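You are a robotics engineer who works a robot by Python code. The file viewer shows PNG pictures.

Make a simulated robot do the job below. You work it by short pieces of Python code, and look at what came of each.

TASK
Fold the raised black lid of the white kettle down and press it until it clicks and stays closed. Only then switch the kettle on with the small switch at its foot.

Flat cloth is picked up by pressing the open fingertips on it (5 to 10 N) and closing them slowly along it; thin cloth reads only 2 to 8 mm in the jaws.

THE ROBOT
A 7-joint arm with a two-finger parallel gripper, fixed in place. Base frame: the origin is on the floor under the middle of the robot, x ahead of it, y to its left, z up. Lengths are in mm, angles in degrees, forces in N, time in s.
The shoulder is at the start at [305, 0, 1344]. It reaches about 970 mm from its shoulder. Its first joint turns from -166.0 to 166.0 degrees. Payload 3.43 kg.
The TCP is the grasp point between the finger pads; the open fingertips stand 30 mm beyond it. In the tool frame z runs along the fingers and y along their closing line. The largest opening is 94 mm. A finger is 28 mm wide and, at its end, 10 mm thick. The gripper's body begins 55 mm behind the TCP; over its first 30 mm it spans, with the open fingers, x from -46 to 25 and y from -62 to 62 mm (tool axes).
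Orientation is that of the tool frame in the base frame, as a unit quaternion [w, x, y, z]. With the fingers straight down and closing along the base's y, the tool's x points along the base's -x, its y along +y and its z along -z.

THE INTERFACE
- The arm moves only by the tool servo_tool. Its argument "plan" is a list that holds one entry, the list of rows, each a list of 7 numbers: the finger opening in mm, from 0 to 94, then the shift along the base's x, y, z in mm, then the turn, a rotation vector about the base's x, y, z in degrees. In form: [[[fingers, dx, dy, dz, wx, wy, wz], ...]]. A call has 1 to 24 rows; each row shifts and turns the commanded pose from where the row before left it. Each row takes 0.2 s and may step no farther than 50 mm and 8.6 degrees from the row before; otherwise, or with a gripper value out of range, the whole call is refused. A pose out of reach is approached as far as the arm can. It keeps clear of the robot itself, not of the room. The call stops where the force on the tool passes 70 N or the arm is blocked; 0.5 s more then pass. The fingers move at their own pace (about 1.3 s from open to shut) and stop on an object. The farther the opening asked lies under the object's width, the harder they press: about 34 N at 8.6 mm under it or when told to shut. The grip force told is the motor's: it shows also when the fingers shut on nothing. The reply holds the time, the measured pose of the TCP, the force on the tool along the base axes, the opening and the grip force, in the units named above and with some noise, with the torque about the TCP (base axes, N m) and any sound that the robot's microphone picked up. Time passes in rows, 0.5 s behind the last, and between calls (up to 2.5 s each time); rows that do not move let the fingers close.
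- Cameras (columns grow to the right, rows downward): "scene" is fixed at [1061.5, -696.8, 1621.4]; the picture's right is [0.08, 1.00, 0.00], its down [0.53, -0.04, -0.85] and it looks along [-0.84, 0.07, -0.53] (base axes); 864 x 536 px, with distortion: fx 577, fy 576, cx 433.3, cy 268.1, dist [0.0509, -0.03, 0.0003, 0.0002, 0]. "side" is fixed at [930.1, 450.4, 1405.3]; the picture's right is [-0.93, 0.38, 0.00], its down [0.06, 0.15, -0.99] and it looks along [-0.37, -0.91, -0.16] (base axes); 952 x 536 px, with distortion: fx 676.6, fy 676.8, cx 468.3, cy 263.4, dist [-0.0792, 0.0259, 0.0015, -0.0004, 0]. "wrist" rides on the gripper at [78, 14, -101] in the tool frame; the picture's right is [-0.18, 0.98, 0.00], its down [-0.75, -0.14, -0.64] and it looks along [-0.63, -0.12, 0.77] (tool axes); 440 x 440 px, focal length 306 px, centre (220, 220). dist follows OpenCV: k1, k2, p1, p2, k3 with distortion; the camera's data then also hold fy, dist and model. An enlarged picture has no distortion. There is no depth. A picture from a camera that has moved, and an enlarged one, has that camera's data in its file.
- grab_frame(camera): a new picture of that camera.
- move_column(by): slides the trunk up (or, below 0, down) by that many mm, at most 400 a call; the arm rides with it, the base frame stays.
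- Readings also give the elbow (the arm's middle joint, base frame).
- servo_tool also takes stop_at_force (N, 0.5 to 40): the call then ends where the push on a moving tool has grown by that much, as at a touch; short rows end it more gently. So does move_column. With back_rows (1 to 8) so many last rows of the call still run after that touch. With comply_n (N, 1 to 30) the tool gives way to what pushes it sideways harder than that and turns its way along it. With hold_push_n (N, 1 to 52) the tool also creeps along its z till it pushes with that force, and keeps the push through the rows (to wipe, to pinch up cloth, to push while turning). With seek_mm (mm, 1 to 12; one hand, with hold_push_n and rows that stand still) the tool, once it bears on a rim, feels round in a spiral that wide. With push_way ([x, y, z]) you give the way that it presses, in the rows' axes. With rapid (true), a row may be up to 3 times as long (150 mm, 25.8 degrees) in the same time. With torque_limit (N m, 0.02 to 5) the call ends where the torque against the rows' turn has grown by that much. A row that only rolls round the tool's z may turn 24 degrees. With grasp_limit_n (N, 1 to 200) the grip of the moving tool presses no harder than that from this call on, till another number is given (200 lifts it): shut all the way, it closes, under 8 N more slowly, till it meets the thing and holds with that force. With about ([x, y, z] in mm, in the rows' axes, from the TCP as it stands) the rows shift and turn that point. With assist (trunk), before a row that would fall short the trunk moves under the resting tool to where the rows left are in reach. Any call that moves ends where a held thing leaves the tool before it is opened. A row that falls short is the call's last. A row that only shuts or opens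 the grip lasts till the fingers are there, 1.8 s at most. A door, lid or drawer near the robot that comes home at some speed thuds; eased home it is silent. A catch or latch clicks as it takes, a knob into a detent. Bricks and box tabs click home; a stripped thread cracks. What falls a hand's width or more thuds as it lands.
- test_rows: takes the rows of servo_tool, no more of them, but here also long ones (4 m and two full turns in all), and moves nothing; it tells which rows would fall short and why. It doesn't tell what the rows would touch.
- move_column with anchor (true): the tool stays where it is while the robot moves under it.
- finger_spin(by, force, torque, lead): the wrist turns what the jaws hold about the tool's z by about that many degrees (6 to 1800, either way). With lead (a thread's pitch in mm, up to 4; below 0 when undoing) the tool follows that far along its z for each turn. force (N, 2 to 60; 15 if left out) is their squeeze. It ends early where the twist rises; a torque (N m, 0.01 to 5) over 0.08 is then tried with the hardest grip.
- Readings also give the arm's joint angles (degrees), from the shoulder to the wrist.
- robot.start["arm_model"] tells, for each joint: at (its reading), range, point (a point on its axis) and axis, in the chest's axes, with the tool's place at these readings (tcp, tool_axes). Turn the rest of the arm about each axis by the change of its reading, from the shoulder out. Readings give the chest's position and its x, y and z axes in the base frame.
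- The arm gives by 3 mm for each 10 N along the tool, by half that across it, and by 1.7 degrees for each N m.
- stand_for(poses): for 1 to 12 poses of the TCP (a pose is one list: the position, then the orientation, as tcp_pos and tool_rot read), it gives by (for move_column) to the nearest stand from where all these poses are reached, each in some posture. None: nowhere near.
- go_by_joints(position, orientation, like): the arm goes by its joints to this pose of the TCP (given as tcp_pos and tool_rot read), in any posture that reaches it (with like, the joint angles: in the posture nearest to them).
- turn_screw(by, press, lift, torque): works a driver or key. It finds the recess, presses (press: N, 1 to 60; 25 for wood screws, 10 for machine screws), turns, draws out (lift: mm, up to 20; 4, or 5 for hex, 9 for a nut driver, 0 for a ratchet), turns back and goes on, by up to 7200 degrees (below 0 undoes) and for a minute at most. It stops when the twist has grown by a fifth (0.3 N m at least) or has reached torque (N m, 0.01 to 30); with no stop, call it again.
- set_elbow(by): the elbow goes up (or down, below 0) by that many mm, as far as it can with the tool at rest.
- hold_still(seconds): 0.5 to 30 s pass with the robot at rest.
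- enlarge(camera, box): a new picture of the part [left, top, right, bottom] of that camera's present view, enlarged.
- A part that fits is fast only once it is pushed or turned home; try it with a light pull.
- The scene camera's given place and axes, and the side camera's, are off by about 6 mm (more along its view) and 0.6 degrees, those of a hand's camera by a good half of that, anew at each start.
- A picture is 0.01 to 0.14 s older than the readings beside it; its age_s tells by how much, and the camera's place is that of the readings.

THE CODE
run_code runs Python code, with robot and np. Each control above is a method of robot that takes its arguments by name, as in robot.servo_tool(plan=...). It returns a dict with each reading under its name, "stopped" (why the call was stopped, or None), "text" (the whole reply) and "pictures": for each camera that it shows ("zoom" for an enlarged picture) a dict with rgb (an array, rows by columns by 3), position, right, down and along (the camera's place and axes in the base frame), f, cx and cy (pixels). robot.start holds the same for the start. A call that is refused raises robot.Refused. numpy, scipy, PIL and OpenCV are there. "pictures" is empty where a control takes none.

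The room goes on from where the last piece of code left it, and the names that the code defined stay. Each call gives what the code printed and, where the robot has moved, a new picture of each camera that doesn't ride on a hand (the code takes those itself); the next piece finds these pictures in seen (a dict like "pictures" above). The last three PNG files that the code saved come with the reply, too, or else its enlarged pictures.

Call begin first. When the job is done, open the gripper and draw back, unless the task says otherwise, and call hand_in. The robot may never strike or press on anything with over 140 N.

Request:
begin()

```text
The code runs in /workdir/runs/start0.
t: 0.0
tcp_pos: [70.4, -341.7, 1394.9]
tool_rot: [-0.001, 0.0, 1.0, 0.0]
force: [-0.4, -0.3, 0.7]
wrist_torque: [-0.03, 0.0, 0.05]
finger_gap: 94.1
gripper_force: 0.0
joint angles: [72.5, 101.7, 58.7, 112.7, 65.3, 113.0, -13.6]
elbow: [393.3, -381.8, 1444.7]
trunk travel left (down, up): [-459.0, 31.0]
chest position: [306.8, -1.7, 1341.9]
chest axes: [[1.0, 0.0, -0.001], [0.0, 1.0, 0.0008], [0.001, -0.0008, 1.0]]
at 0 s; pictures: scene, side
```

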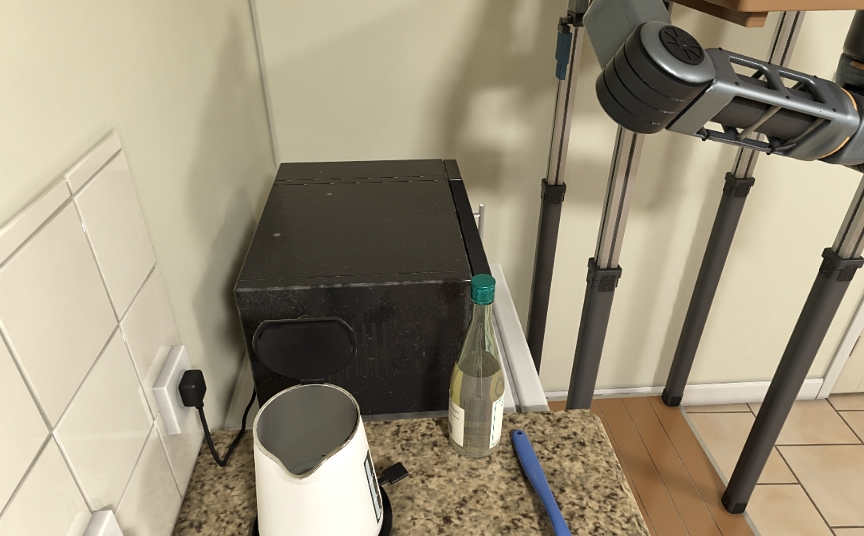

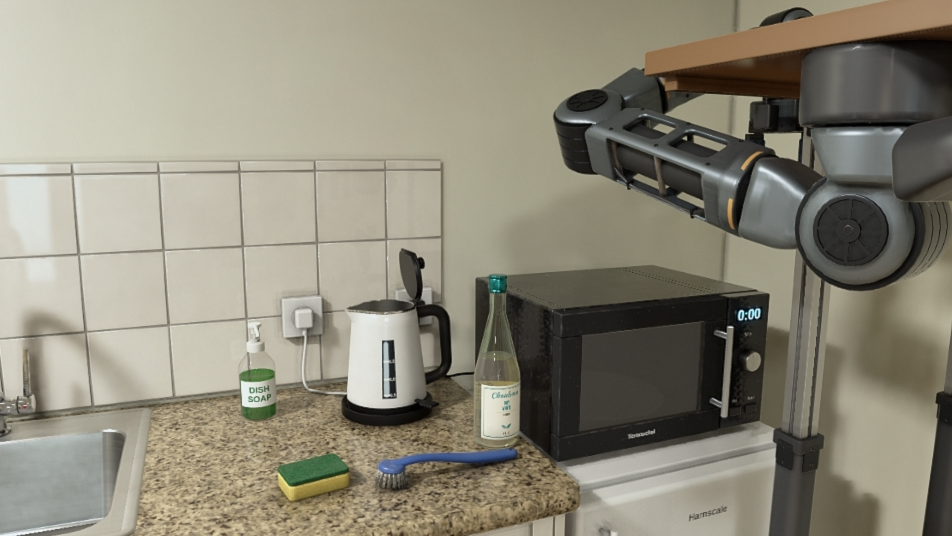

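```python
import json
print({k:v for k,v in robot.start.items() if k not in('pictures','text')})
for c,p in robot.start['pictures'].items():
    print(c,{k:v for k,v in p.items() if k!='rgb'})
from PIL import Image
a=robot.enlarge(camera='side',box=[320,230,480,440]); Image.fromarray(a['pictures']['zoom']['rgb']).save('a.png')
b=robot.enlarge(camera='scene',box=[220,300,460,536]); Image.fromarray(b['pictures']['zoom']['rgb']).save('b.png')
w=robot.grab_frame(camera='wrist'); Image.fromarray(w['pictures']['wrist']['rgb']).save('w.png')
for r in (a,b,w):
  for c,p in r['pictures'].items():
    print(c,p['rgb'].shape,{k:v for k,v in p.items() if k!='rgb'})
```

```text
{'stopped': None, 't': 0.0, 'tcp_pos': [70.4, -341.7, 1394.9], 'tool_rot': [-0.001, 0.0, 1.0, 0.0], 'force': [-0.4, -0.3, 0.7], 'wrist_torque': [-0.03, 0.0, 0.05], 'finger_gap': 94.1, 'gripper_force': 0.0, 'joint angles': [72.5, 101.7, 58.7, 112.7, 65.3, 113.0, -13.6], 'elbow': [393.3, -381.8, 1444.7], 'trunk travel left (down, up)': [-459.0, 31.0], 'chest position': [306.8, -1.7, 1341.9], 'chest axes': [[1.0, 0.0, -0.001], [0.0, 1.0, 0.0008], [0.001, -0.0008, 1.0]], 'arm_model': {'at': [72.48, 101.75, 58.67, 112.72, 65.33, 113.02, -13.6], 'range': [[-164.0, 164.0], [-84.0, 124.0], [-147.0, 147.0], [2.0, 147.0], [-164.0, 164.0], [-115.0, 115.0], [-172.0, 172.0]], 'point': [[-1.4, 1.1, 101.1], [-1.3, 1.0, 1.1], [34.3, -111.8, 25.9], [84.3, -381.0, 103.4], [-20.2, -392.2, 163.0], [-237.6, -339.5, 257.7], [-237.5, -339.6, 187.7]], 'axis': [[0.001, -0.0008, -1.0], [-0.9536, -0.301, -0.0007], [0.2945, -0.9335, 0.2046], [-0.4427, -0.323, -0.8365], [-0.8949, 0.2169, 0.3899], [-0.2352, -0.9719, 0.0009], [0.0009, -0.0011, -1.0]], 'slides': [False, False, False, False, False, False, False], 'tcp': [-237.4, -339.8, 52.7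], 'tool_axes': [[-1.0, 0.0, -0.0009], [0.0, 1.0, -0.0011], [0.0009, -0.0011, -1.0]]}}
scene {'position': array([1061.5, -696.8, 1621.4]), 'right': array([0.0802, 0.9968, 0.    ]), 'down': array([ 0.5321, -0.0428, -0.8456]), 'along': array([-0.8428,  0.0678, -0.5339]), 'f': 577.0, 'cx': 433.3, 'cy': 268.1, 'fy': 576.0, 'dist': array([ 0.0509, -0.03  ,  0.0003,  0.0002,  0.    ]), 'model': 'radial', 'age_s': 0.102}
wrist {'position': array([  -7.2, -328.5, 1495.5]), 'right': array([ 1.843e-01,  9.829e-01, -2.000e-04]), 'down': array([ 0.7549, -0.1415,  0.6404]), 'along': array([ 0.6294, -0.1181, -0.7681]), 'f': 306.0, 'cx': 220.0, 'cy': 220.0, 'age_s': 0.039}
side {'position': array([ 930.1,  450.4, 1405.3]), 'right': array([-0.925 ,  0.3799,  0.    ]), 'down': array([ 0.0615,  0.1497, -0.9868]), 'along': array([-0.3749, -0.9128, -0.1618]), 'f': 676.6, 'cx': 468.3, 'cy': 263.4, 'fy': 676.8, 'dist': array([-0.0792,  0.0259,  0.0015, -0.0004,  0.    ]), 'model': 'radial', 'age_s': 0.09}
zoom (537, 952, 3) {'position': array([ 930.1,  450.4, 1405.3]), 'right': array([-0.925 ,  0.3799,  0.    ]), 'down': array([ 0.0615,  0.1497, -0.9868]), 'along': array([-0.3749, -0.9128, -0.1618]), 'f': 1717.2, 'cx': 650.6, 'cy': 85.2, 'age_s': 0.09}
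zoom (538, 864, 3) {'position': array([1061.5, -696.8, 1621.4]), 'right': array([0.0802, 0.9968, 0.    ]), 'down': array([ 0.5321, -0.0428, -0.8456]), 'along': array([-0.8428,  0.0678, -0.5339]), 'f': 1325.9, 'cx': 644.9, 'cy': -73.0, 'age_s': 0.102}
wrist (440, 440, 3) {'position': array([  -7.2, -328.5, 1495.5]), 'right': array([ 1.843e-01,  9.829e-01, -2.000e-04]), 'down': array([ 0.7549, -0.1415,  0.6404]), 'along': array([ 0.6294, -0.1181, -0.7681]), 'f': 306.0, 'cx': 220.0, 'cy': 220.0, 'age_s': 0.039}
at 0 s; pictures: a.png, b.png, w.png
```

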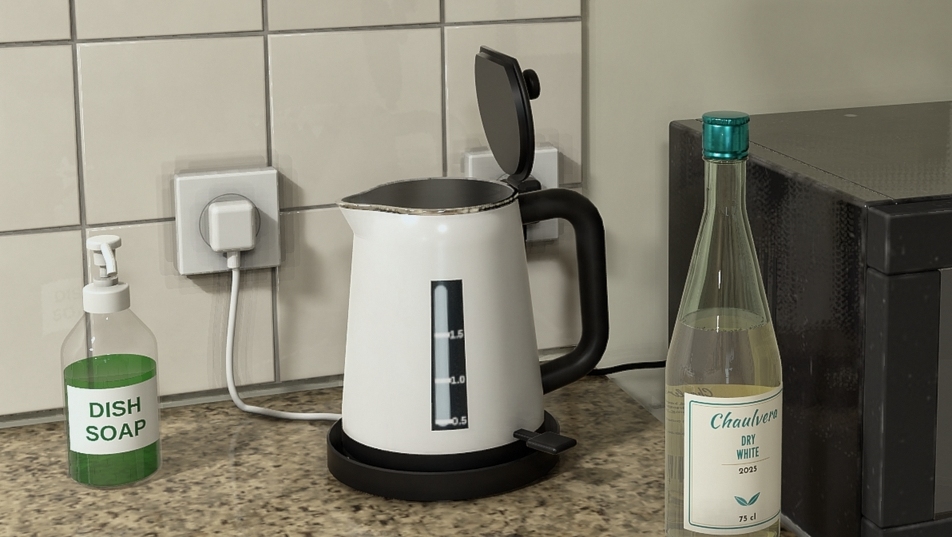

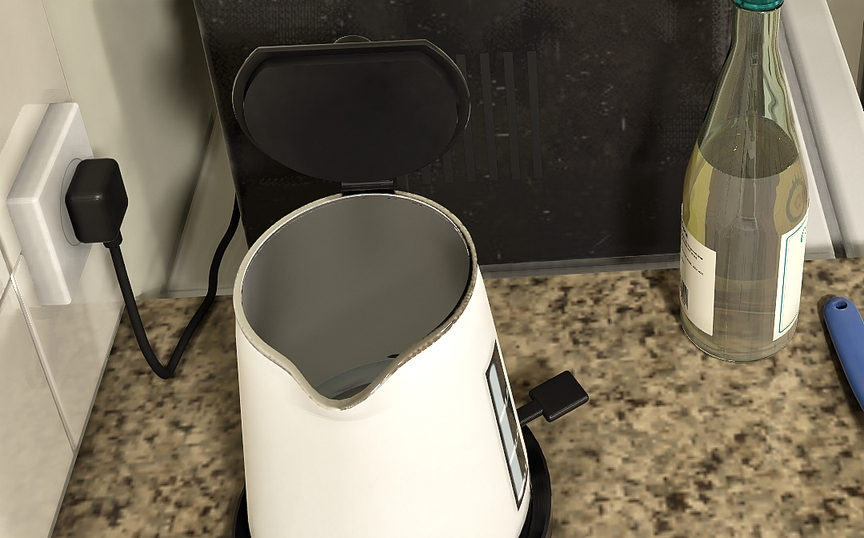

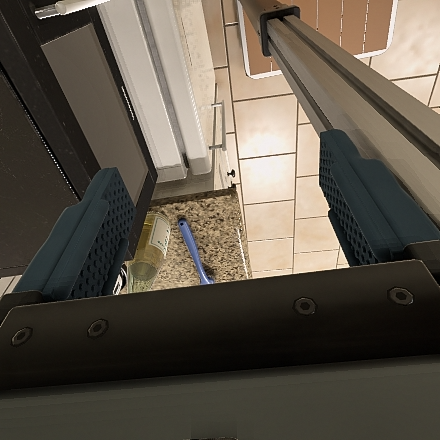

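```python
import cv2
from scipy.spatial.transform import Rotation as R
np.set_printoptions(precision=1,suppress=True)
def ray(p,uv):
    if 'dist' in p:
        K=np.array([[p['f'],0,p['cx']],[0,p.get('fy',p['f']),p['cy']],[0,0,1]])
        x,y=cv2.undistortPoints(np.array([[uv]],float),K,np.array(p['dist']))[0,0]
    else:
        x=(uv[0]-p['cx'])/p['f'];y=(uv[1]-p['cy'])/p['f']
    d=p['along']+x*p['right']+y*p['down']
    return np.array(p['position'],float),d/np.linalg.norm(d)
def tri(*obs):
    A=np.zeros((3,3));B=np.zeros(3);rs=[ray(p,uv) for p,uv in obs]
    for o,d in rs:
        M=np.eye(3)-np.outer(d,d);A+=M;B+=M@o
    X=np.linalg.solve(A,B)
    return X,np.array([np.linalg.norm(np.cross(X-o,d)) for o,d in rs])
def proj(p,X):
    v=np.array(X,float)-p['position'];z=v@p['along'];x=v@p['right']/z;y=v@p['down']/z
    if 'dist' in p:
        k1,k2,p1,p2,k3=p['dist'];r=x*x+y*y;s=1+k1*r+k2*r*r+k3*r**3
        x,y=x*s+2*p1*x*y+p2*(r+2*x*x),y*s+p1*(r+2*y*y)+2*p2*x*y
    return np.array([p['cx']+p['f']*x,p['cy']+p.get('fy',p['f'])*y])
def onz(p,uv,z):
    o,d=ray(p,uv);return o+d*(z-o[2])/d[2]
A=a['pictures']['zoom'];B=b['pictures']['zoom'];S0=robot.start['pictures']['side'];C0=robot.start['pictures']['scene']
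for n,u,v in [('spout',(338,203),(338,405)),('hinge',(521,185),(368,186)),('lidtop',(498,53),(343,45)),('lidtopL',(482,47),(260,48)),('lidtopR',(515,59),(427,41)),('switch',(551,441),(559,395)),('sw corner',(557,449),(552,421))]:
    print(n,*tri((A,u),(B,v)))
print('bottle',*tri((A,(726,116)),(C0,(483,279))))
print('mw corner',*tri((A,(670,122)),(C0,(235,288))))
print('mw corner2',*tri((S0,(563,313)),(C0,(494,280))))
print('brush end',*tri((S0,(512,452)),(C0,(518,434))))
print('leg collar',*tri((S0,(798,440)),(C0,(604,268))))
print('leg collar alt',*tri((S0,(798,440)),(C0,(553,187))))
for uv in [(604,268),(553,187),(739,181),(842,259)]:
    print(onz(C0,uv,900))
for uv in [(734,508),(672,400)]:
    print(onz(C0,uv,0))
```

```text
spout [ 663.9 -804.2 1113. ] [6.4 6.4]
hinge [ 521.  -804.2 1114.3] [5.2 5.2]
lidtop [ 538.  -802.9 1221.3] [6.6 6.6]
lidtopL [ 538.4 -842.8 1221.3] [7.3 7.3]
lidtopR [ 537.8 -762.1 1221.8] [6.1 6.1]
switch [ 529.9 -706.6  940.5] [6.6 6.6]
sw corner [ 529.2 -711.5  927.2] [0.5 0.5]
bottle [ 446.7 -582.9 1203.5] [7.1 7.1]
mw corner [ 338.4 -932.  1133.1] [8.8 8.8]
mw corner2 [ 340.2 -546.3 1133.5] [4.1 4.1]
brush end [ 448.8 -513.9  910.3] [6.8 6.8]
leg collar [  73.7 -260.1  969.5] [7.1 7.1]
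leg collar alt [ -47.6 -335.2 1005.7] [95.1 95.1]
[ -45.9 -208.3  900. ]
[-503.9 -210.4  900. ]
[-496.8  357.7  900. ]
[-40.5 359.  900. ]
[-14.  336.8   0. ]
[-479.   345.3   -0. ]
at 0 s; pictures: none, as the robot has not moved
```

```python
AM=robot.start['arm_model']
Q0=np.array(AM['at']);PT=np.array(AM['point']);AX=np.array(AM['axis']);AX/=np.linalg.norm(AX,axis=1)[:,None]
RNG=np.array(AM['range'])
def q2R(q): return R.from_quat([q[1],q[2],q[3],q[0]])
def R2q(r):
    x,y,z,w=r.as_quat();return [float(w),float(x),float(y),float(z)]
def fk(q,chest):
    Rm=np.eye(3);t=np.zeros(3);pts=[]
    for i in range(7):
        pts.append(Rm@PT[i]+t)
        Ri=R.from_rotvec(AX[i]*np.radians(q[i]-Q0[i])).as_matrix()
        t=Rm@(PT[i]-Ri@PT[i])+t;Rm=Rm@Ri
    return Rm@np.array(AM['tcp'])+t+chest,Rm@np.array(AM['tool_axes']).T,np.array(pts)+chest
last=robot.start
def cur(): return np.array(last['tcp_pos']),q2R(last['tool_rot'])
def show(r):
    print({k:r[k] for k in ('t','stopped','tcp_pos','tool_rot','force','finger_gap','joint angles','elbow','chest position') if k in r})
    for l in r['text'].split('\n'):
        if any(s in l.lower() for s in('sound','click','thud','heard','short','mean')): print('  >>',l)
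def rows_to(P,Rt,g,step=25,ang=5,frm=None):
    p,r=frm if frm is not None else cur()
    d=np.array(P,float)-p;w=np.degrees((Rt*r.inv()).as_rotvec()) if Rt is not None else np.zeros(3)
    n=int(max(1,np.ceil(np.linalg.norm(d)/step),np.ceil(np.linalg.norm(w)/ang)))
    return [[g,*map(float,d/n),*map(float,w/n)] for _ in range(n)]
def run(rows,**k):
    global last
    for i in range(0,len(rows),24):
        last=robot.servo_tool(plan=[rows[i:i+24]],**k);show(last)
        if last['stopped']: break
    return last
def ori(z,xhint):
    z=np.array(z,float);z/=np.linalg.norm(z);x=np.array(xhint,float);x-=z*(x@z);x/=np.linalg.norm(x)
    return R.from_matrix(np.array([x,np.cross(z,x),z]).T)
def snap(name,cam='wrist',scale=2):
    p=robot.grab_frame(camera=cam)['pictures'][cam]
    im=Image.fromarray(p['rgb']);im.resize((im.width*scale,im.height*scale),Image.LANCZOS).save(name);return p
def zoom(name,cam,box):
    p=robot.enlarge(camera=cam,box=box)['pictures']['zoom'];Image.fromarray(p['rgb']).save(name);return p
print(fk(Q0,np.array(last['chest position'])))
R1=ori([0,-.5,-.866],[-1,0,0])
r1=rows_to([100,-450,1395],None,94,step=40)
r2=rows_to([440,-680,1350],R1,94,step=40,frm=(np.array([100,-450,1395.]),cur()[1]))
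print(robot.test_rows(plan=[r1+r2])['text'])
```

```text
(array([  69.4, -341.5, 1394.6]), array([[-1.,  0.,  0.],
       [ 0.,  1., -0.],
       [-0., -0., -1.]]), array([[ 305.4,   -0.6, 1443. ],
       [ 305.5,   -0.7, 1343. ],
       [ 341.1, -113.5, 1367.8],
       [ 391.1, -382.7, 1445.3],
       [ 286.6, -393.9, 1504.9],
       [  69.2, -341.2, 1599.6],
       [  69.3, -341.3, 1529.6]]))
every row is in reach
at 0 s; pictures: scene, side
```

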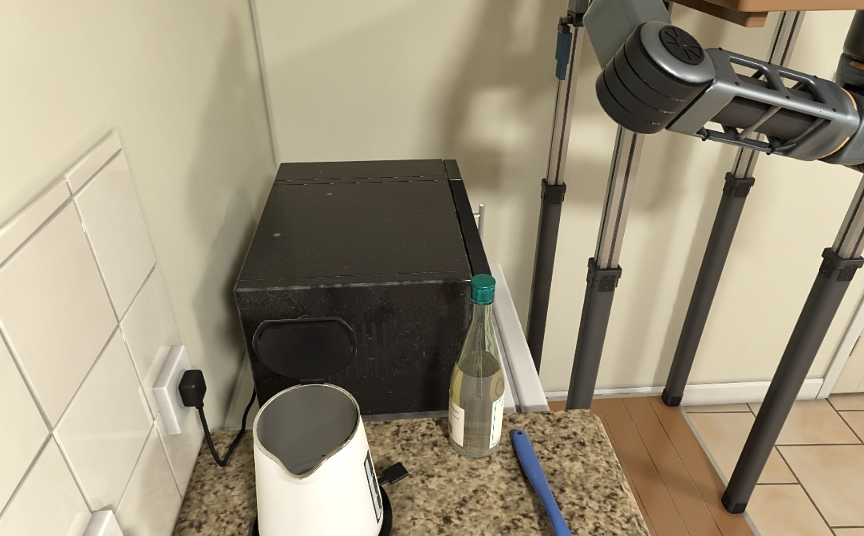

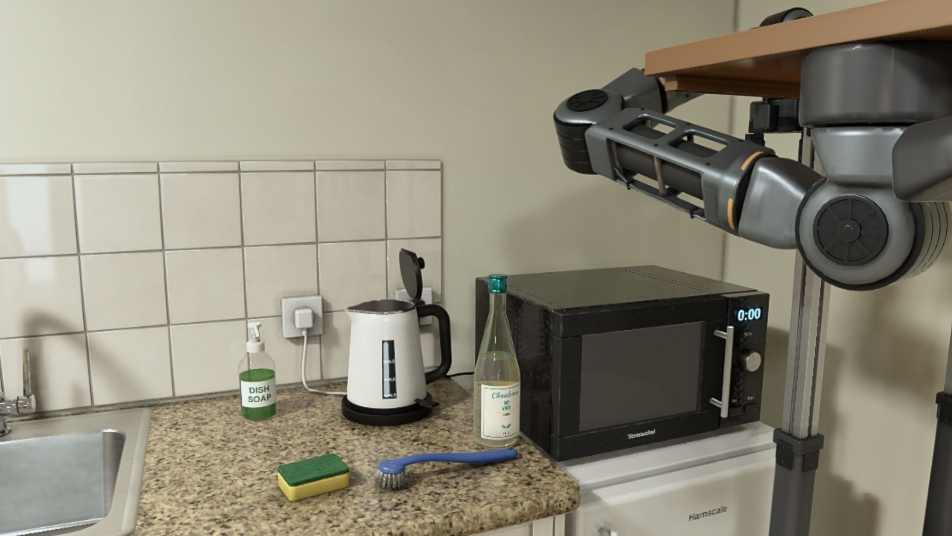

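```python
run(r1); run(rows_to([440,-680,1350],R1,94,step=30))
W1=snap('w1.png')
print({k:v for k,v in W1.items() if k!='rgb'})
```

```text
{'t': 1.7, 'stopped': None, 'tcp_pos': [99.1, -450.3, 1396.1], 'tool_rot': [-0.001, 0.0, 1.0, 0.001], 'force': [0.4, -0.2, -0.2], 'finger_gap': 94.1, 'joint angles': [66.2, 107.7, 68.5, 98.4, 68.3, 107.5, 8.6], 'elbow': [425.1, -359.6, 1485.2], 'chest position': [306.1, -0.7, 1342.6]}
{'t': 5.0, 'stopped': None, 'tcp_pos': [437.6, -678.8, 1349.1], 'tool_rot': [0.001, 0.001, 0.966, -0.258], 'force': [0.2, 0.5, 1.1], 'finger_gap': 94.1, 'joint angles': [38.1, 98.3, 72.8, 83.9, 99.9, 82.9, 57.5], 'elbow': [595.4, -273.0, 1414.7], 'chest position': [306.3, -1.7, 1344.9]}
{'position': array([ 361.5, -617.6, 1429.2]), 'right': array([ 0.2,  0.9, -0.5]), 'down': array([0.8, 0.2, 0.6]), 'along': array([ 0.6, -0.5, -0.6]), 'f': 306.0, 'cx': 220.0, 'cy': 220.0, 'age_s': 0.047}
at 5 s; pictures: scene, side, w1.png
```

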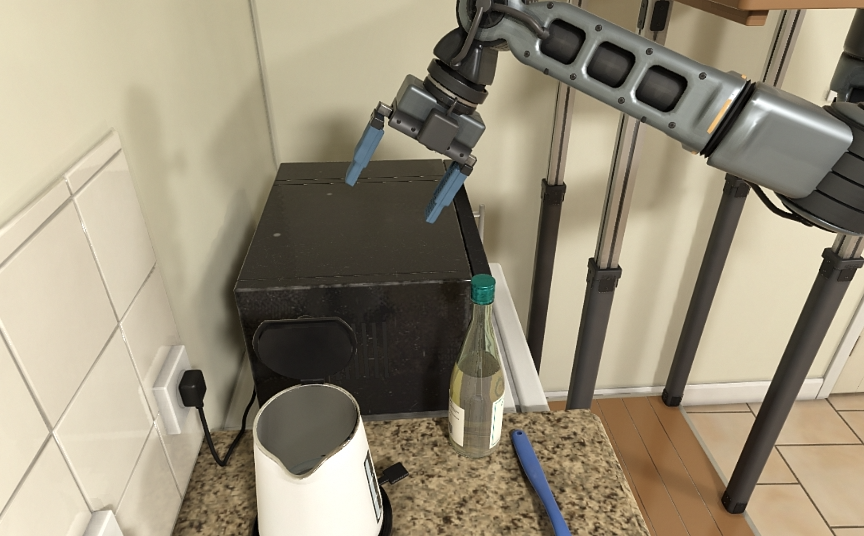

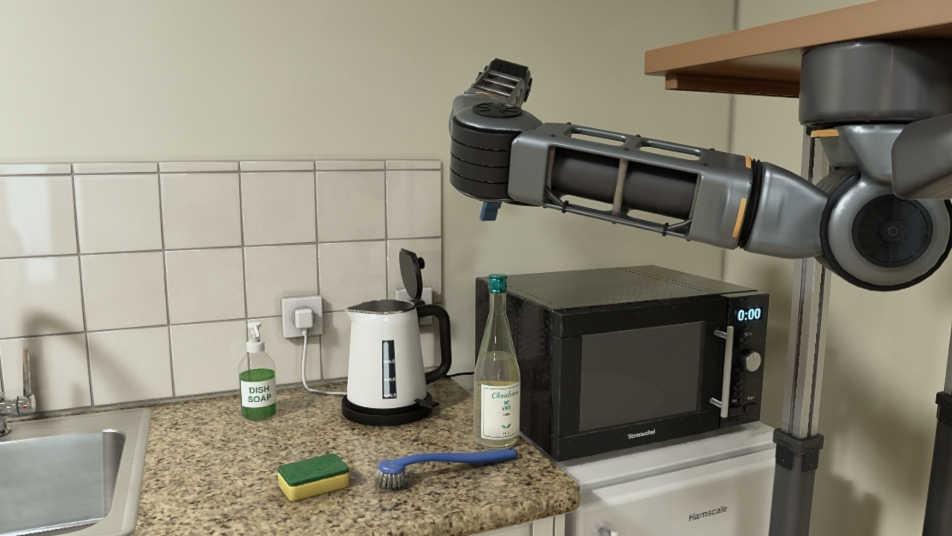

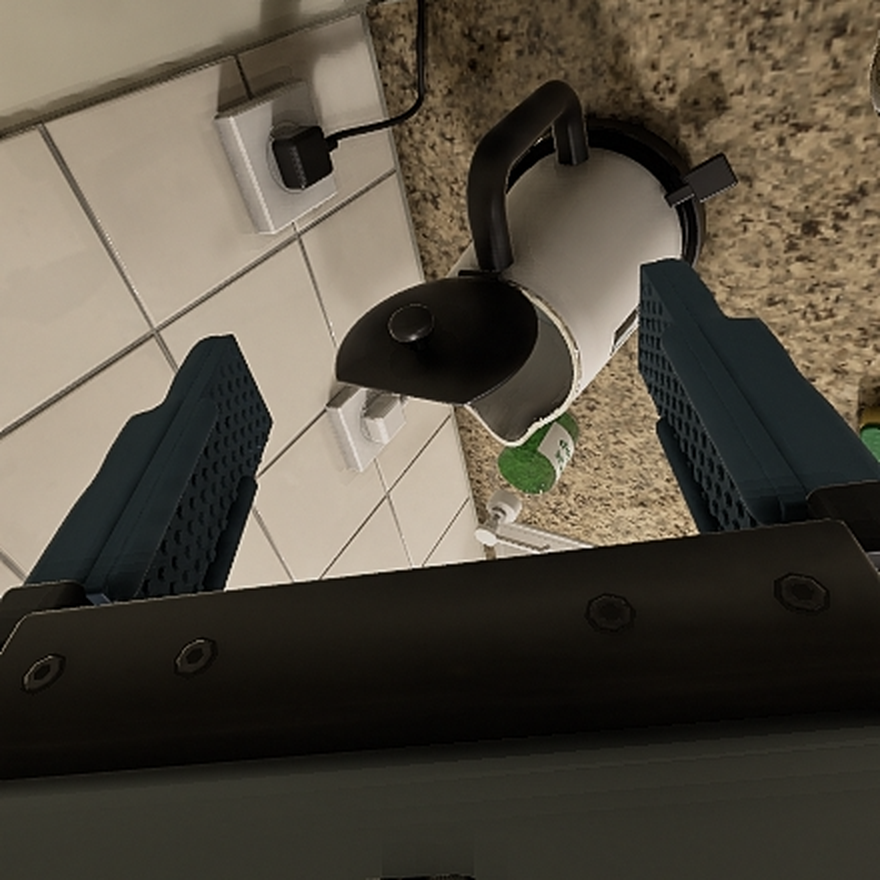

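```python
Z1=zoom('z1.png','wrist',[150,20,390,260])
R2=ori([0,-.707,-.707],[-.6,-.5,.5])
run(rows_to([560,-680,1300],R2,94,step=30))
W2=snap('w2.png')
```

```text
{'t': 8.3, 'stopped': None, 'tcp_pos': [560.7, -679.4, 1299.1], 'tool_rot': [-0.161, -0.388, 0.838, -0.349], 'force': [0.0, 0.4, -0.4], 'finger_gap': 94.1, 'joint angles': [25.9, 84.6, 68.8, 88.8, 113.3, 68.9, 17.8], 'elbow': [650.6, -210.0, 1320.6], 'chest position': [306.5, -1.5, 1344.9]}
at 8 s; pictures: scene, side, z1.png, w2.png
```

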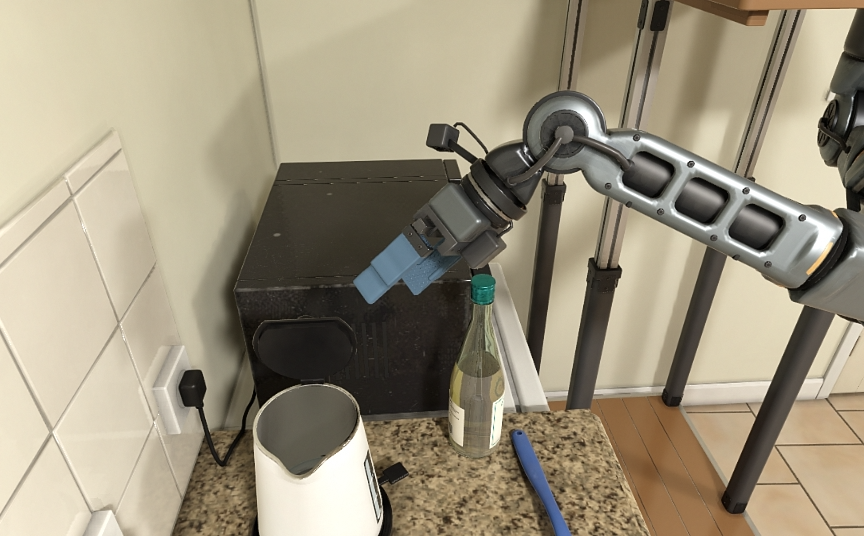

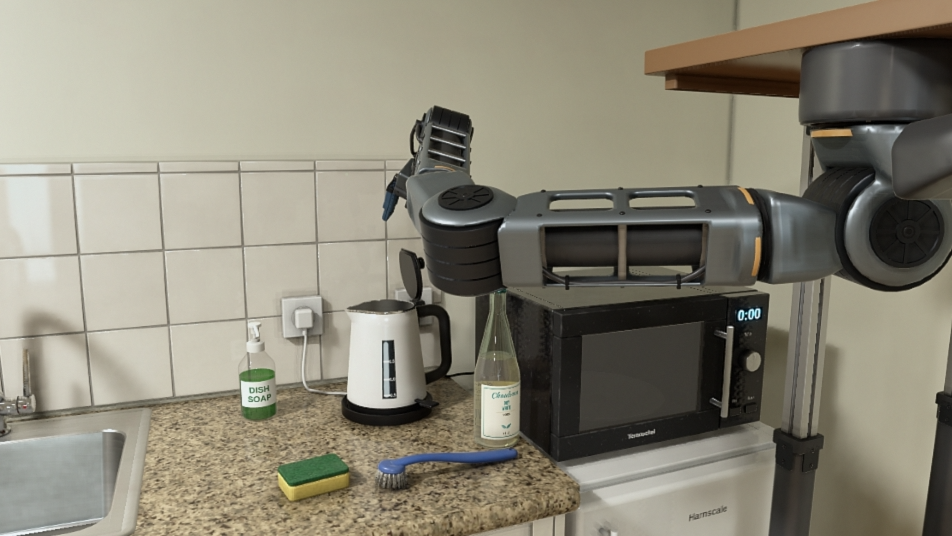

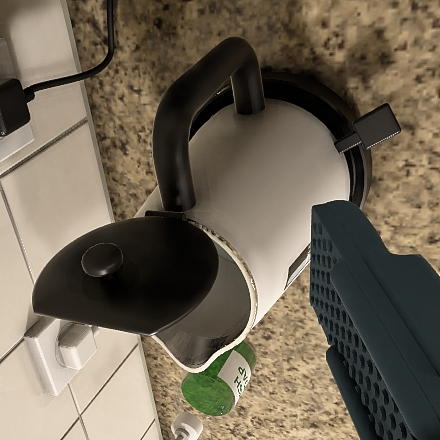

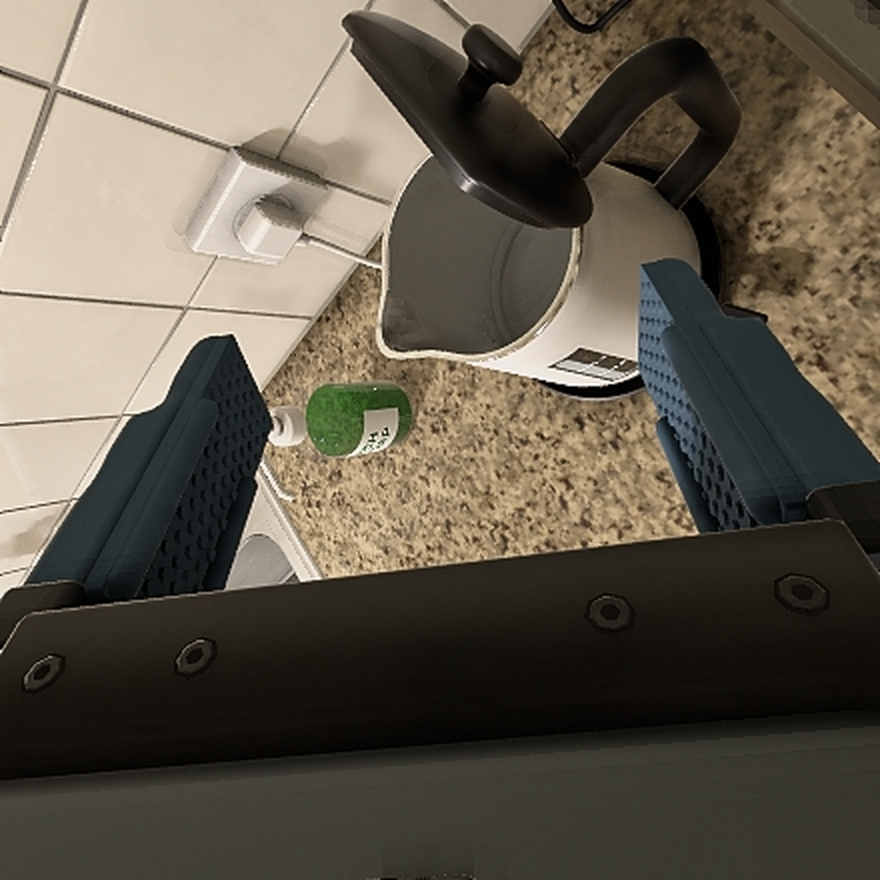

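```python
h=lambda u:(u[0]/2-.25,u[1]/2-.25)
for n,z,w,s,c in [('spout',(190,369),(384,354),(338,203),(338,405)),('lid-y',(35,310),(348,16),(482,47),(260,48)),('lid+y',(153,335),(466,187),(515,59),(427,41)),('knob',(102,259),(495,52),(536,84),None),('switch',(377,126),None,(551,438),(559,394)),('hinge',(168,213),(573,152),(521,185),(368,186))]:
    if w: print(n,'wrist',*tri((Z1,z),(W2,h(w))))
    obs=[(Z1,z)]+([(W2,h(w))] if w else [])+[(A,s)]+([(B,c)] if c else [])
    print(n,'all',*tri(*obs))
```

```text
spout wrist [ 676.2 -802.7 1113.7] [2.6 2.6]
spout all [ 669.3 -800.  1118.1] [3.  4.7 8.  8. ]
lid-y wrist [ 540.3 -838.1 1228.9] [0.2 0.2]
lid-y all [ 541.2 -841.7 1223.9] [2.7 1.  8.4 6.9]
lid+y wrist [ 547.3 -760.1 1223.3] [0.3 0.3]
lid+y all [ 543.6 -758.9 1225. ] [1.8 3.2 7.4 7.3]
knob wrist [ 514.8 -797.7 1203.9] [0.3 0.3]
knob all [ 515.7 -802.8 1194.3] [4.8 1.5 5.4]
switch all [ 533.1 -704.   945. ] [2.7 5.9 7.3]
hinge wrist [ 523.2 -790.6 1129.5] [3.3 3.3]
hinge all [ 525.5 -799.  1117.1] [4.4 5.  5.3 7.4]
at 8 s; pictures: none, as the robot has not moved
```

```python
RL=ori([0.2,-.6,-.775],[-1,0,0])
def tcp_for(tip,Rt): return np.array(tip,float)-30*Rt.as_matrix()[:,2]
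def tip():
    p,r=cur();return p+30*r.as_matrix()[:,2]
run([[0,0,0,0,0,0,0]])
run(rows_to(tcp_for([480,-735,1295],RL),RL,0,step=20))
run(rows_to(tcp_for([480,-768,1260],RL),RL,0,step=20))
run(rows_to(tcp_for([480,-768,1200],RL),RL,0,step=10),stop_at_force=5)
print(tip())
W3=snap('w3.png')
zoom('s.png','side',[320,180,520,380]);zoom('c.png','scene',[200,230,460,490]);
```

```text
{'t': 10.1, 'stopped': None, 'tcp_pos': [561.0, -679.9, 1299.0], 'tool_rot': [-0.163, -0.39, 0.838, -0.346], 'force': [0.3, 0.7, 0.8], 'finger_gap': 0.0, 'joint angles': [26.0, 84.7, 68.7, 88.4, 112.9, 69.0, 17.9], 'elbow': [652.3, -207.6, 1322.7], 'chest position': [306.5, -1.5, 1344.9]}
  >> mean force: [0.01, -0.04, 0.2]
{'t': 12.7, 'stopped': None, 'tcp_pos': [475.2, -719.0, 1317.6], 'tool_rot': [0.097, -0.031, 0.941, -0.323], 'force': [-0.4, -0.1, 1.6], 'finger_gap': 0.0, 'joint angles': [38.8, 98.4, 80.4, 83.1, 113.8, 75.8, 51.8], 'elbow': [590.3, -282.7, 1407.6], 'chest position': [307.7, -2.0, 1342.8]}
{'t': 13.6, 'stopped': None, 'tcp_pos': [473.5, -748.9, 1282.2], 'tool_rot': [0.095, -0.032, 0.941, -0.323], 'force': [-0.2, -0.9, -0.1], 'finger_gap': 0.0, 'joint angles': [42.5, 95.8, 82.9, 77.1, 116.0, 72.3, 53.2], 'elbow': [573.4, -297.9, 1388.0], 'chest position': [307.7, -2.2, 1342.8]}
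{'t': 16.2, 'stopped': None, 'tcp_pos': [473.2, -748.9, 1224.3], 'tool_rot': [0.096, -0.032, 0.941, -0.324], 'force': [0.8, 0.6, 0.1], 'finger_gap': 0.0, 'joint angles': [42.0, 91.9, 86.3, 78.5, 119.9, 68.8, 50.7], 'elbow': [576.4, -297.7, 1360.7], 'chest position': [307.7, -2.1, 1342.8]}
[ 479.2 -767.  1201.1]
at 16 s; pictures: scene, side, w3.png, s.png, c.png
```

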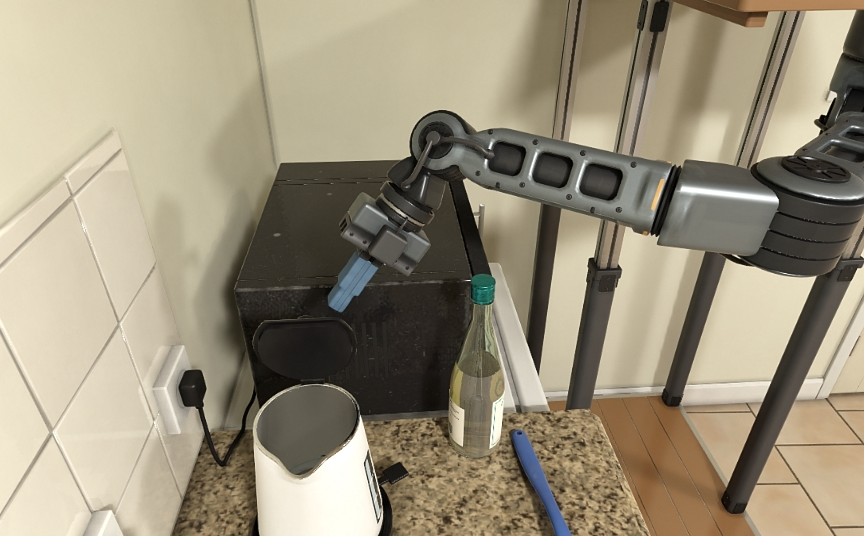

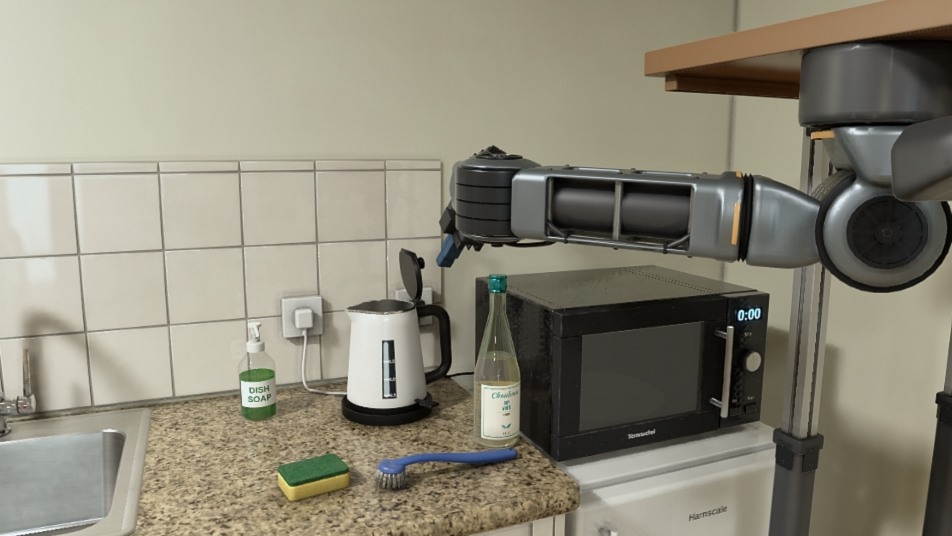

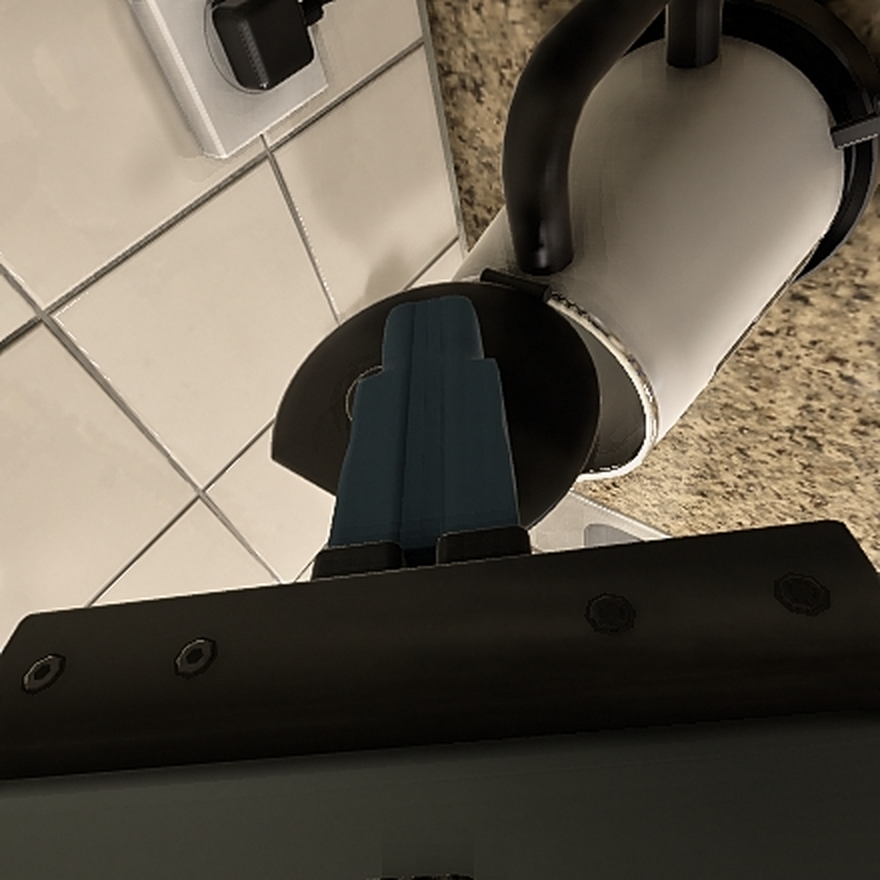

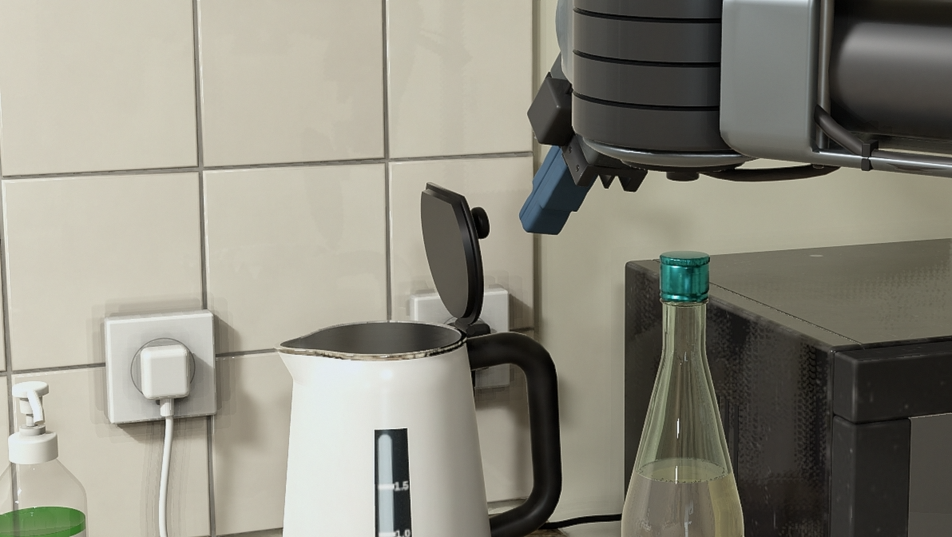

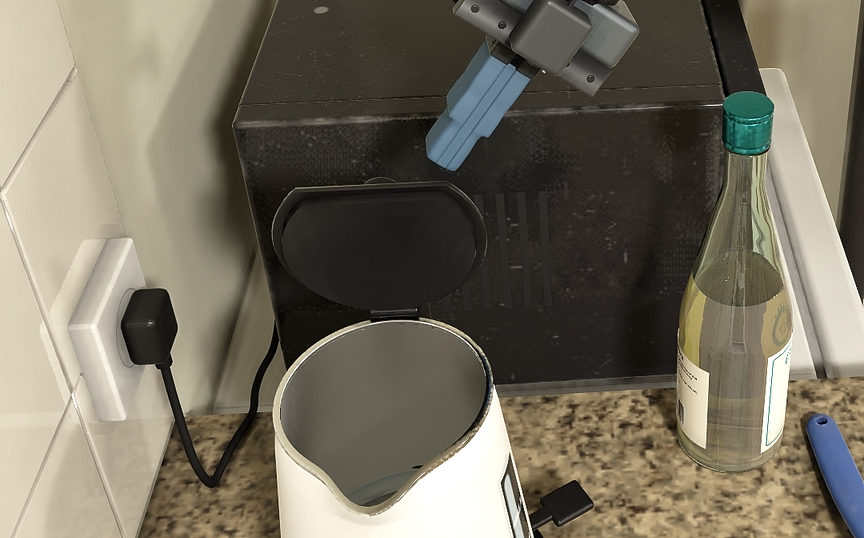

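```python
s=robot.enlarge(camera='side',box=[320,180,520,380])['pictures']['zoom'];c=robot.enlarge(camera='scene',box=[200,230,460,490])['pictures']['zoom']
print(proj(s,tip()),proj(c,tip()), tri((s,(541,228)),(c,(444,166))))
H=np.array([524,-769,1118.])
def arc(th,r=82,off=22):
    t=np.radians(th);return H+np.array([r*np.cos(t)-off*np.sin(t),0,r*np.sin(t)+off*np.cos(t)])
def path(pts,g=0):
    p=tip();rows=[]
    for q in pts: rows.append([g,*map(float,q-p),0,0,0]);p=q
    return rows
pts=[np.array([490,-768,1200.])]+[arc(t) for t in range(90,44,-5)]
print(np.array(pts))
run(path(pts),stop_at_force=6)
print(tip())
W4=snap('w4.png')
zoom('s.png','side',[320,180,520,380]);zoom('c.png','scene',[200,230,460,490]);
```

```text
[543.3 212.1] [447.9 161.1] (array([ 477.6, -770.4, 1191.9]), array([3.7, 3.7]))
[[ 490.  -768.  1200. ]
 [ 502.  -769.  1200. ]
 [ 509.2 -769.  1201.6]
 [ 516.6 -769.  1202.6]
 [ 524.  -769.  1202.9]
 [ 531.4 -769.  1202.6]
 [ 538.7 -769.  1201.6]
 [ 545.9 -769.  1200. ]
 [ 553.  -769.  1197.8]
 [ 559.9 -769.  1195. ]
 [ 566.4 -769.  1191.5]]
{'t': 20.3, 'stopped': None, 'tcp_pos': [559.6, -751.1, 1215.4], 'tool_rot': [0.096, -0.032, 0.941, -0.324], 'force': [0.2, -0.6, 0.1], 'finger_gap': 0.0, 'joint angles': [37.9, 91.2, 85.6, 71.6, 116.0, 64.1, 61.6], 'elbow': [598.1, -275.6, 1348.4], 'chest position': [305.6, -1.5, 1335.0]}
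  >> heard: click
[ 565.6 -769.2 1192.2]
at 20 s; pictures: scene, side, w4.png, s.png, c.png
```

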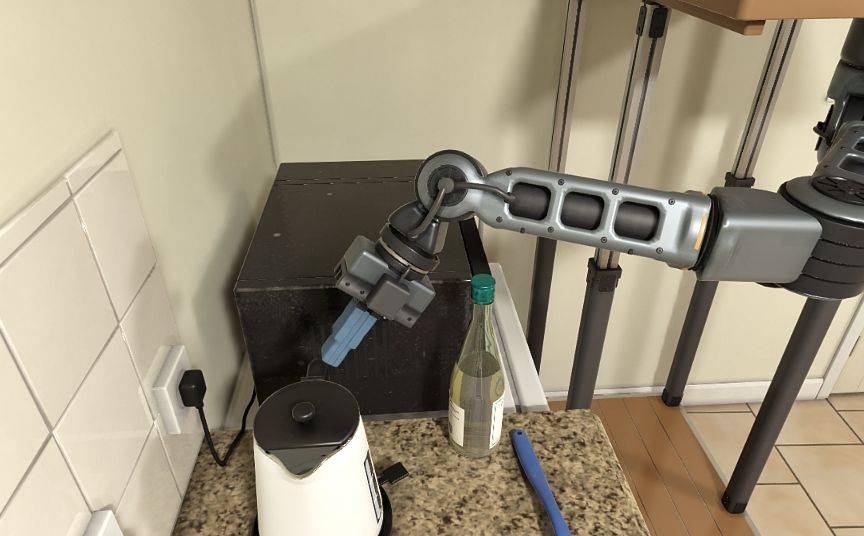

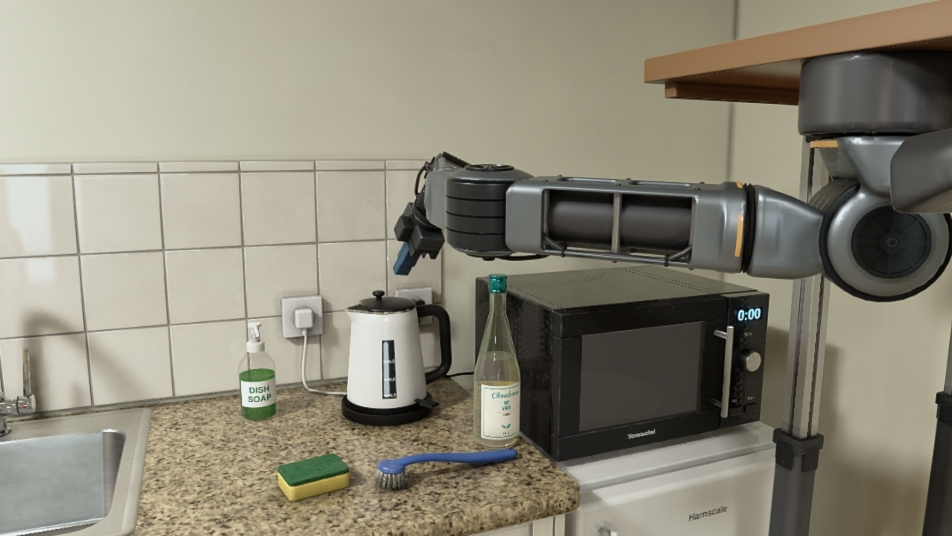

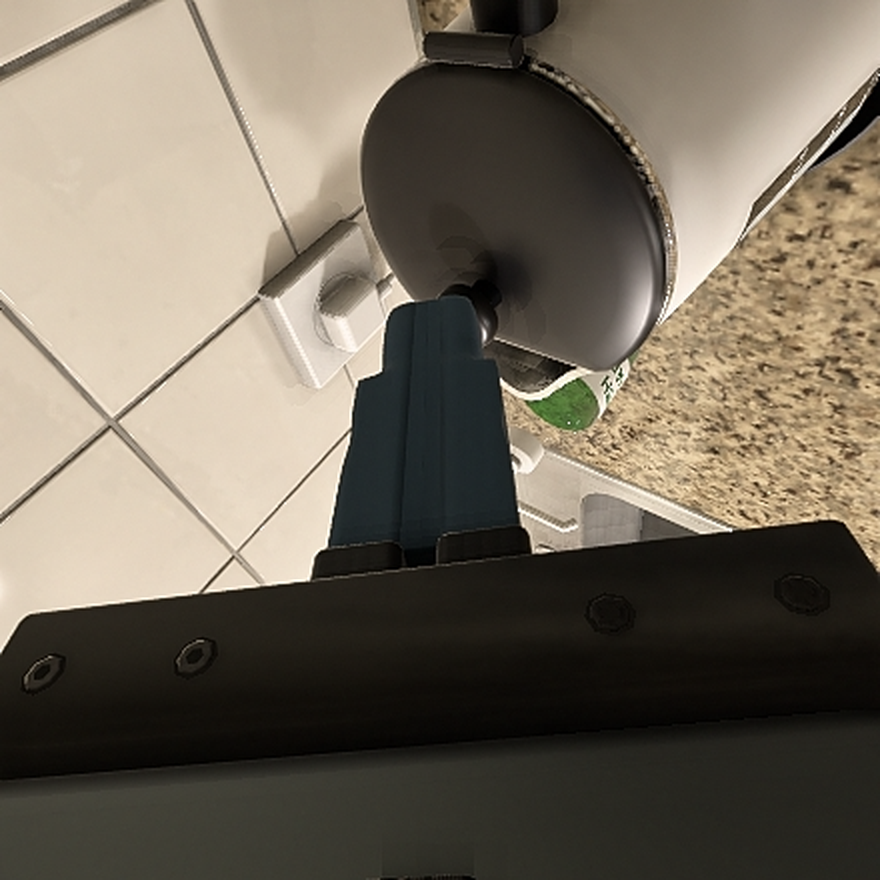

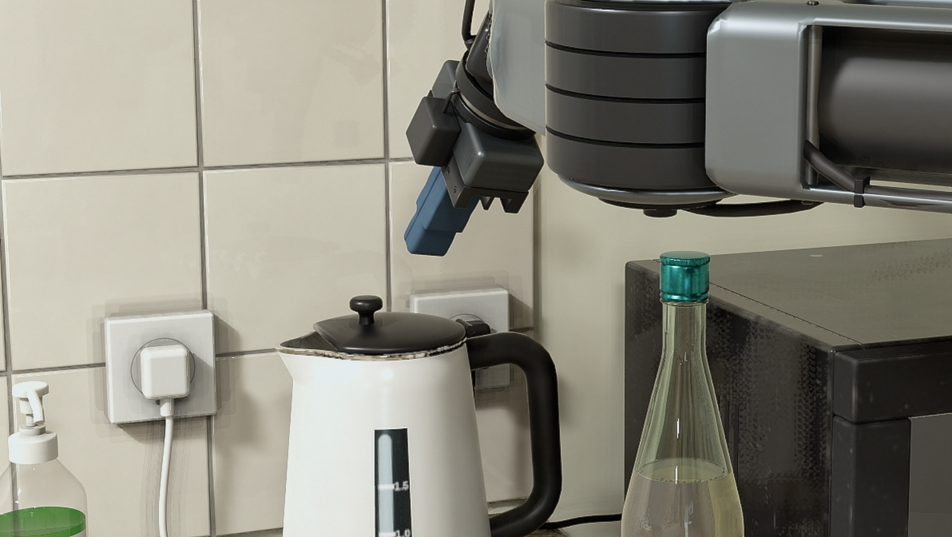

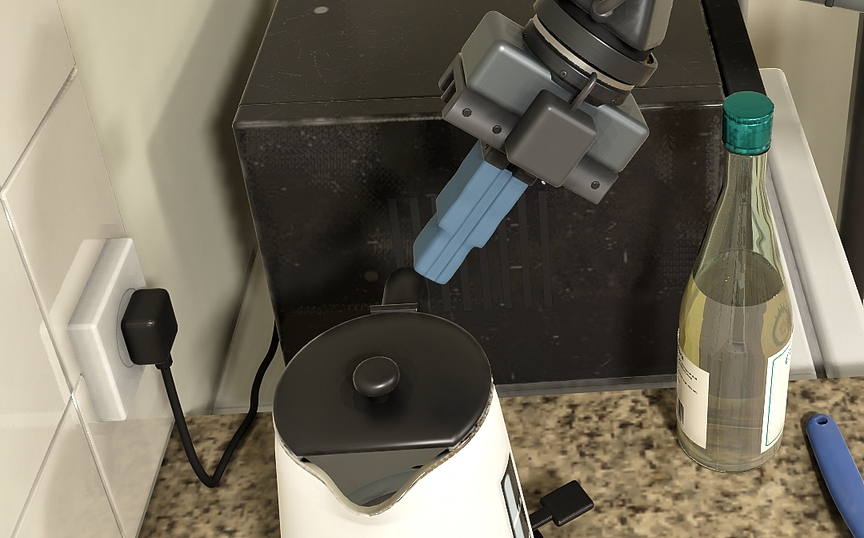

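```python
LZ0=zoom('l0.png','side',[340,280,430,330])
run(rows_to(tcp_for([618,-772,1175],RL),RL,0,step=15))
run([[0,0,0,-3,0,0,0]]*20,stop_at_force=4)
print(tip())
W5=snap('w5.png')
zoom('s.png','side',[340,270,430,330]);
```

```text
{'t': 21.6, 'stopped': None, 'tcp_pos': [611.8, -755.3, 1198.7], 'tool_rot': [0.093, -0.033, 0.942, -0.321], 'force': [-0.4, 0.3, 0.0], 'finger_gap': 0.0, 'joint angles': [37.0, 89.7, 85.5, 64.6, 113.4, 60.4, 69.6], 'elbow': [601.7, -275.5, 1333.8], 'chest position': [305.7, -1.5, 1334.9]}
{'t': 25.2, 'stopped': "stopped in row 15: the force on the tool changed by as much as was asked; the commanded pose now lies on the row's line, as far along as the tool got", 'tcp_pos': [613.9, -754.4, 1161.3], 'tool_rot': [0.094, -0.033, 0.942, -0.321], 'force': [-0.5, 1.0, 2.0], 'finger_gap': 0.0, 'joint angles': [36.8, 87.1, 87.3, 64.9, 115.7, 57.8, 68.3], 'elbow': [604.2, -272.2, 1316.3], 'chest position': [305.6, -1.4, 1334.9]}
[ 619.8 -772.4 1138. ]
at 25 s; pictures: scene, side, l0.png, w5.png, s.png
```

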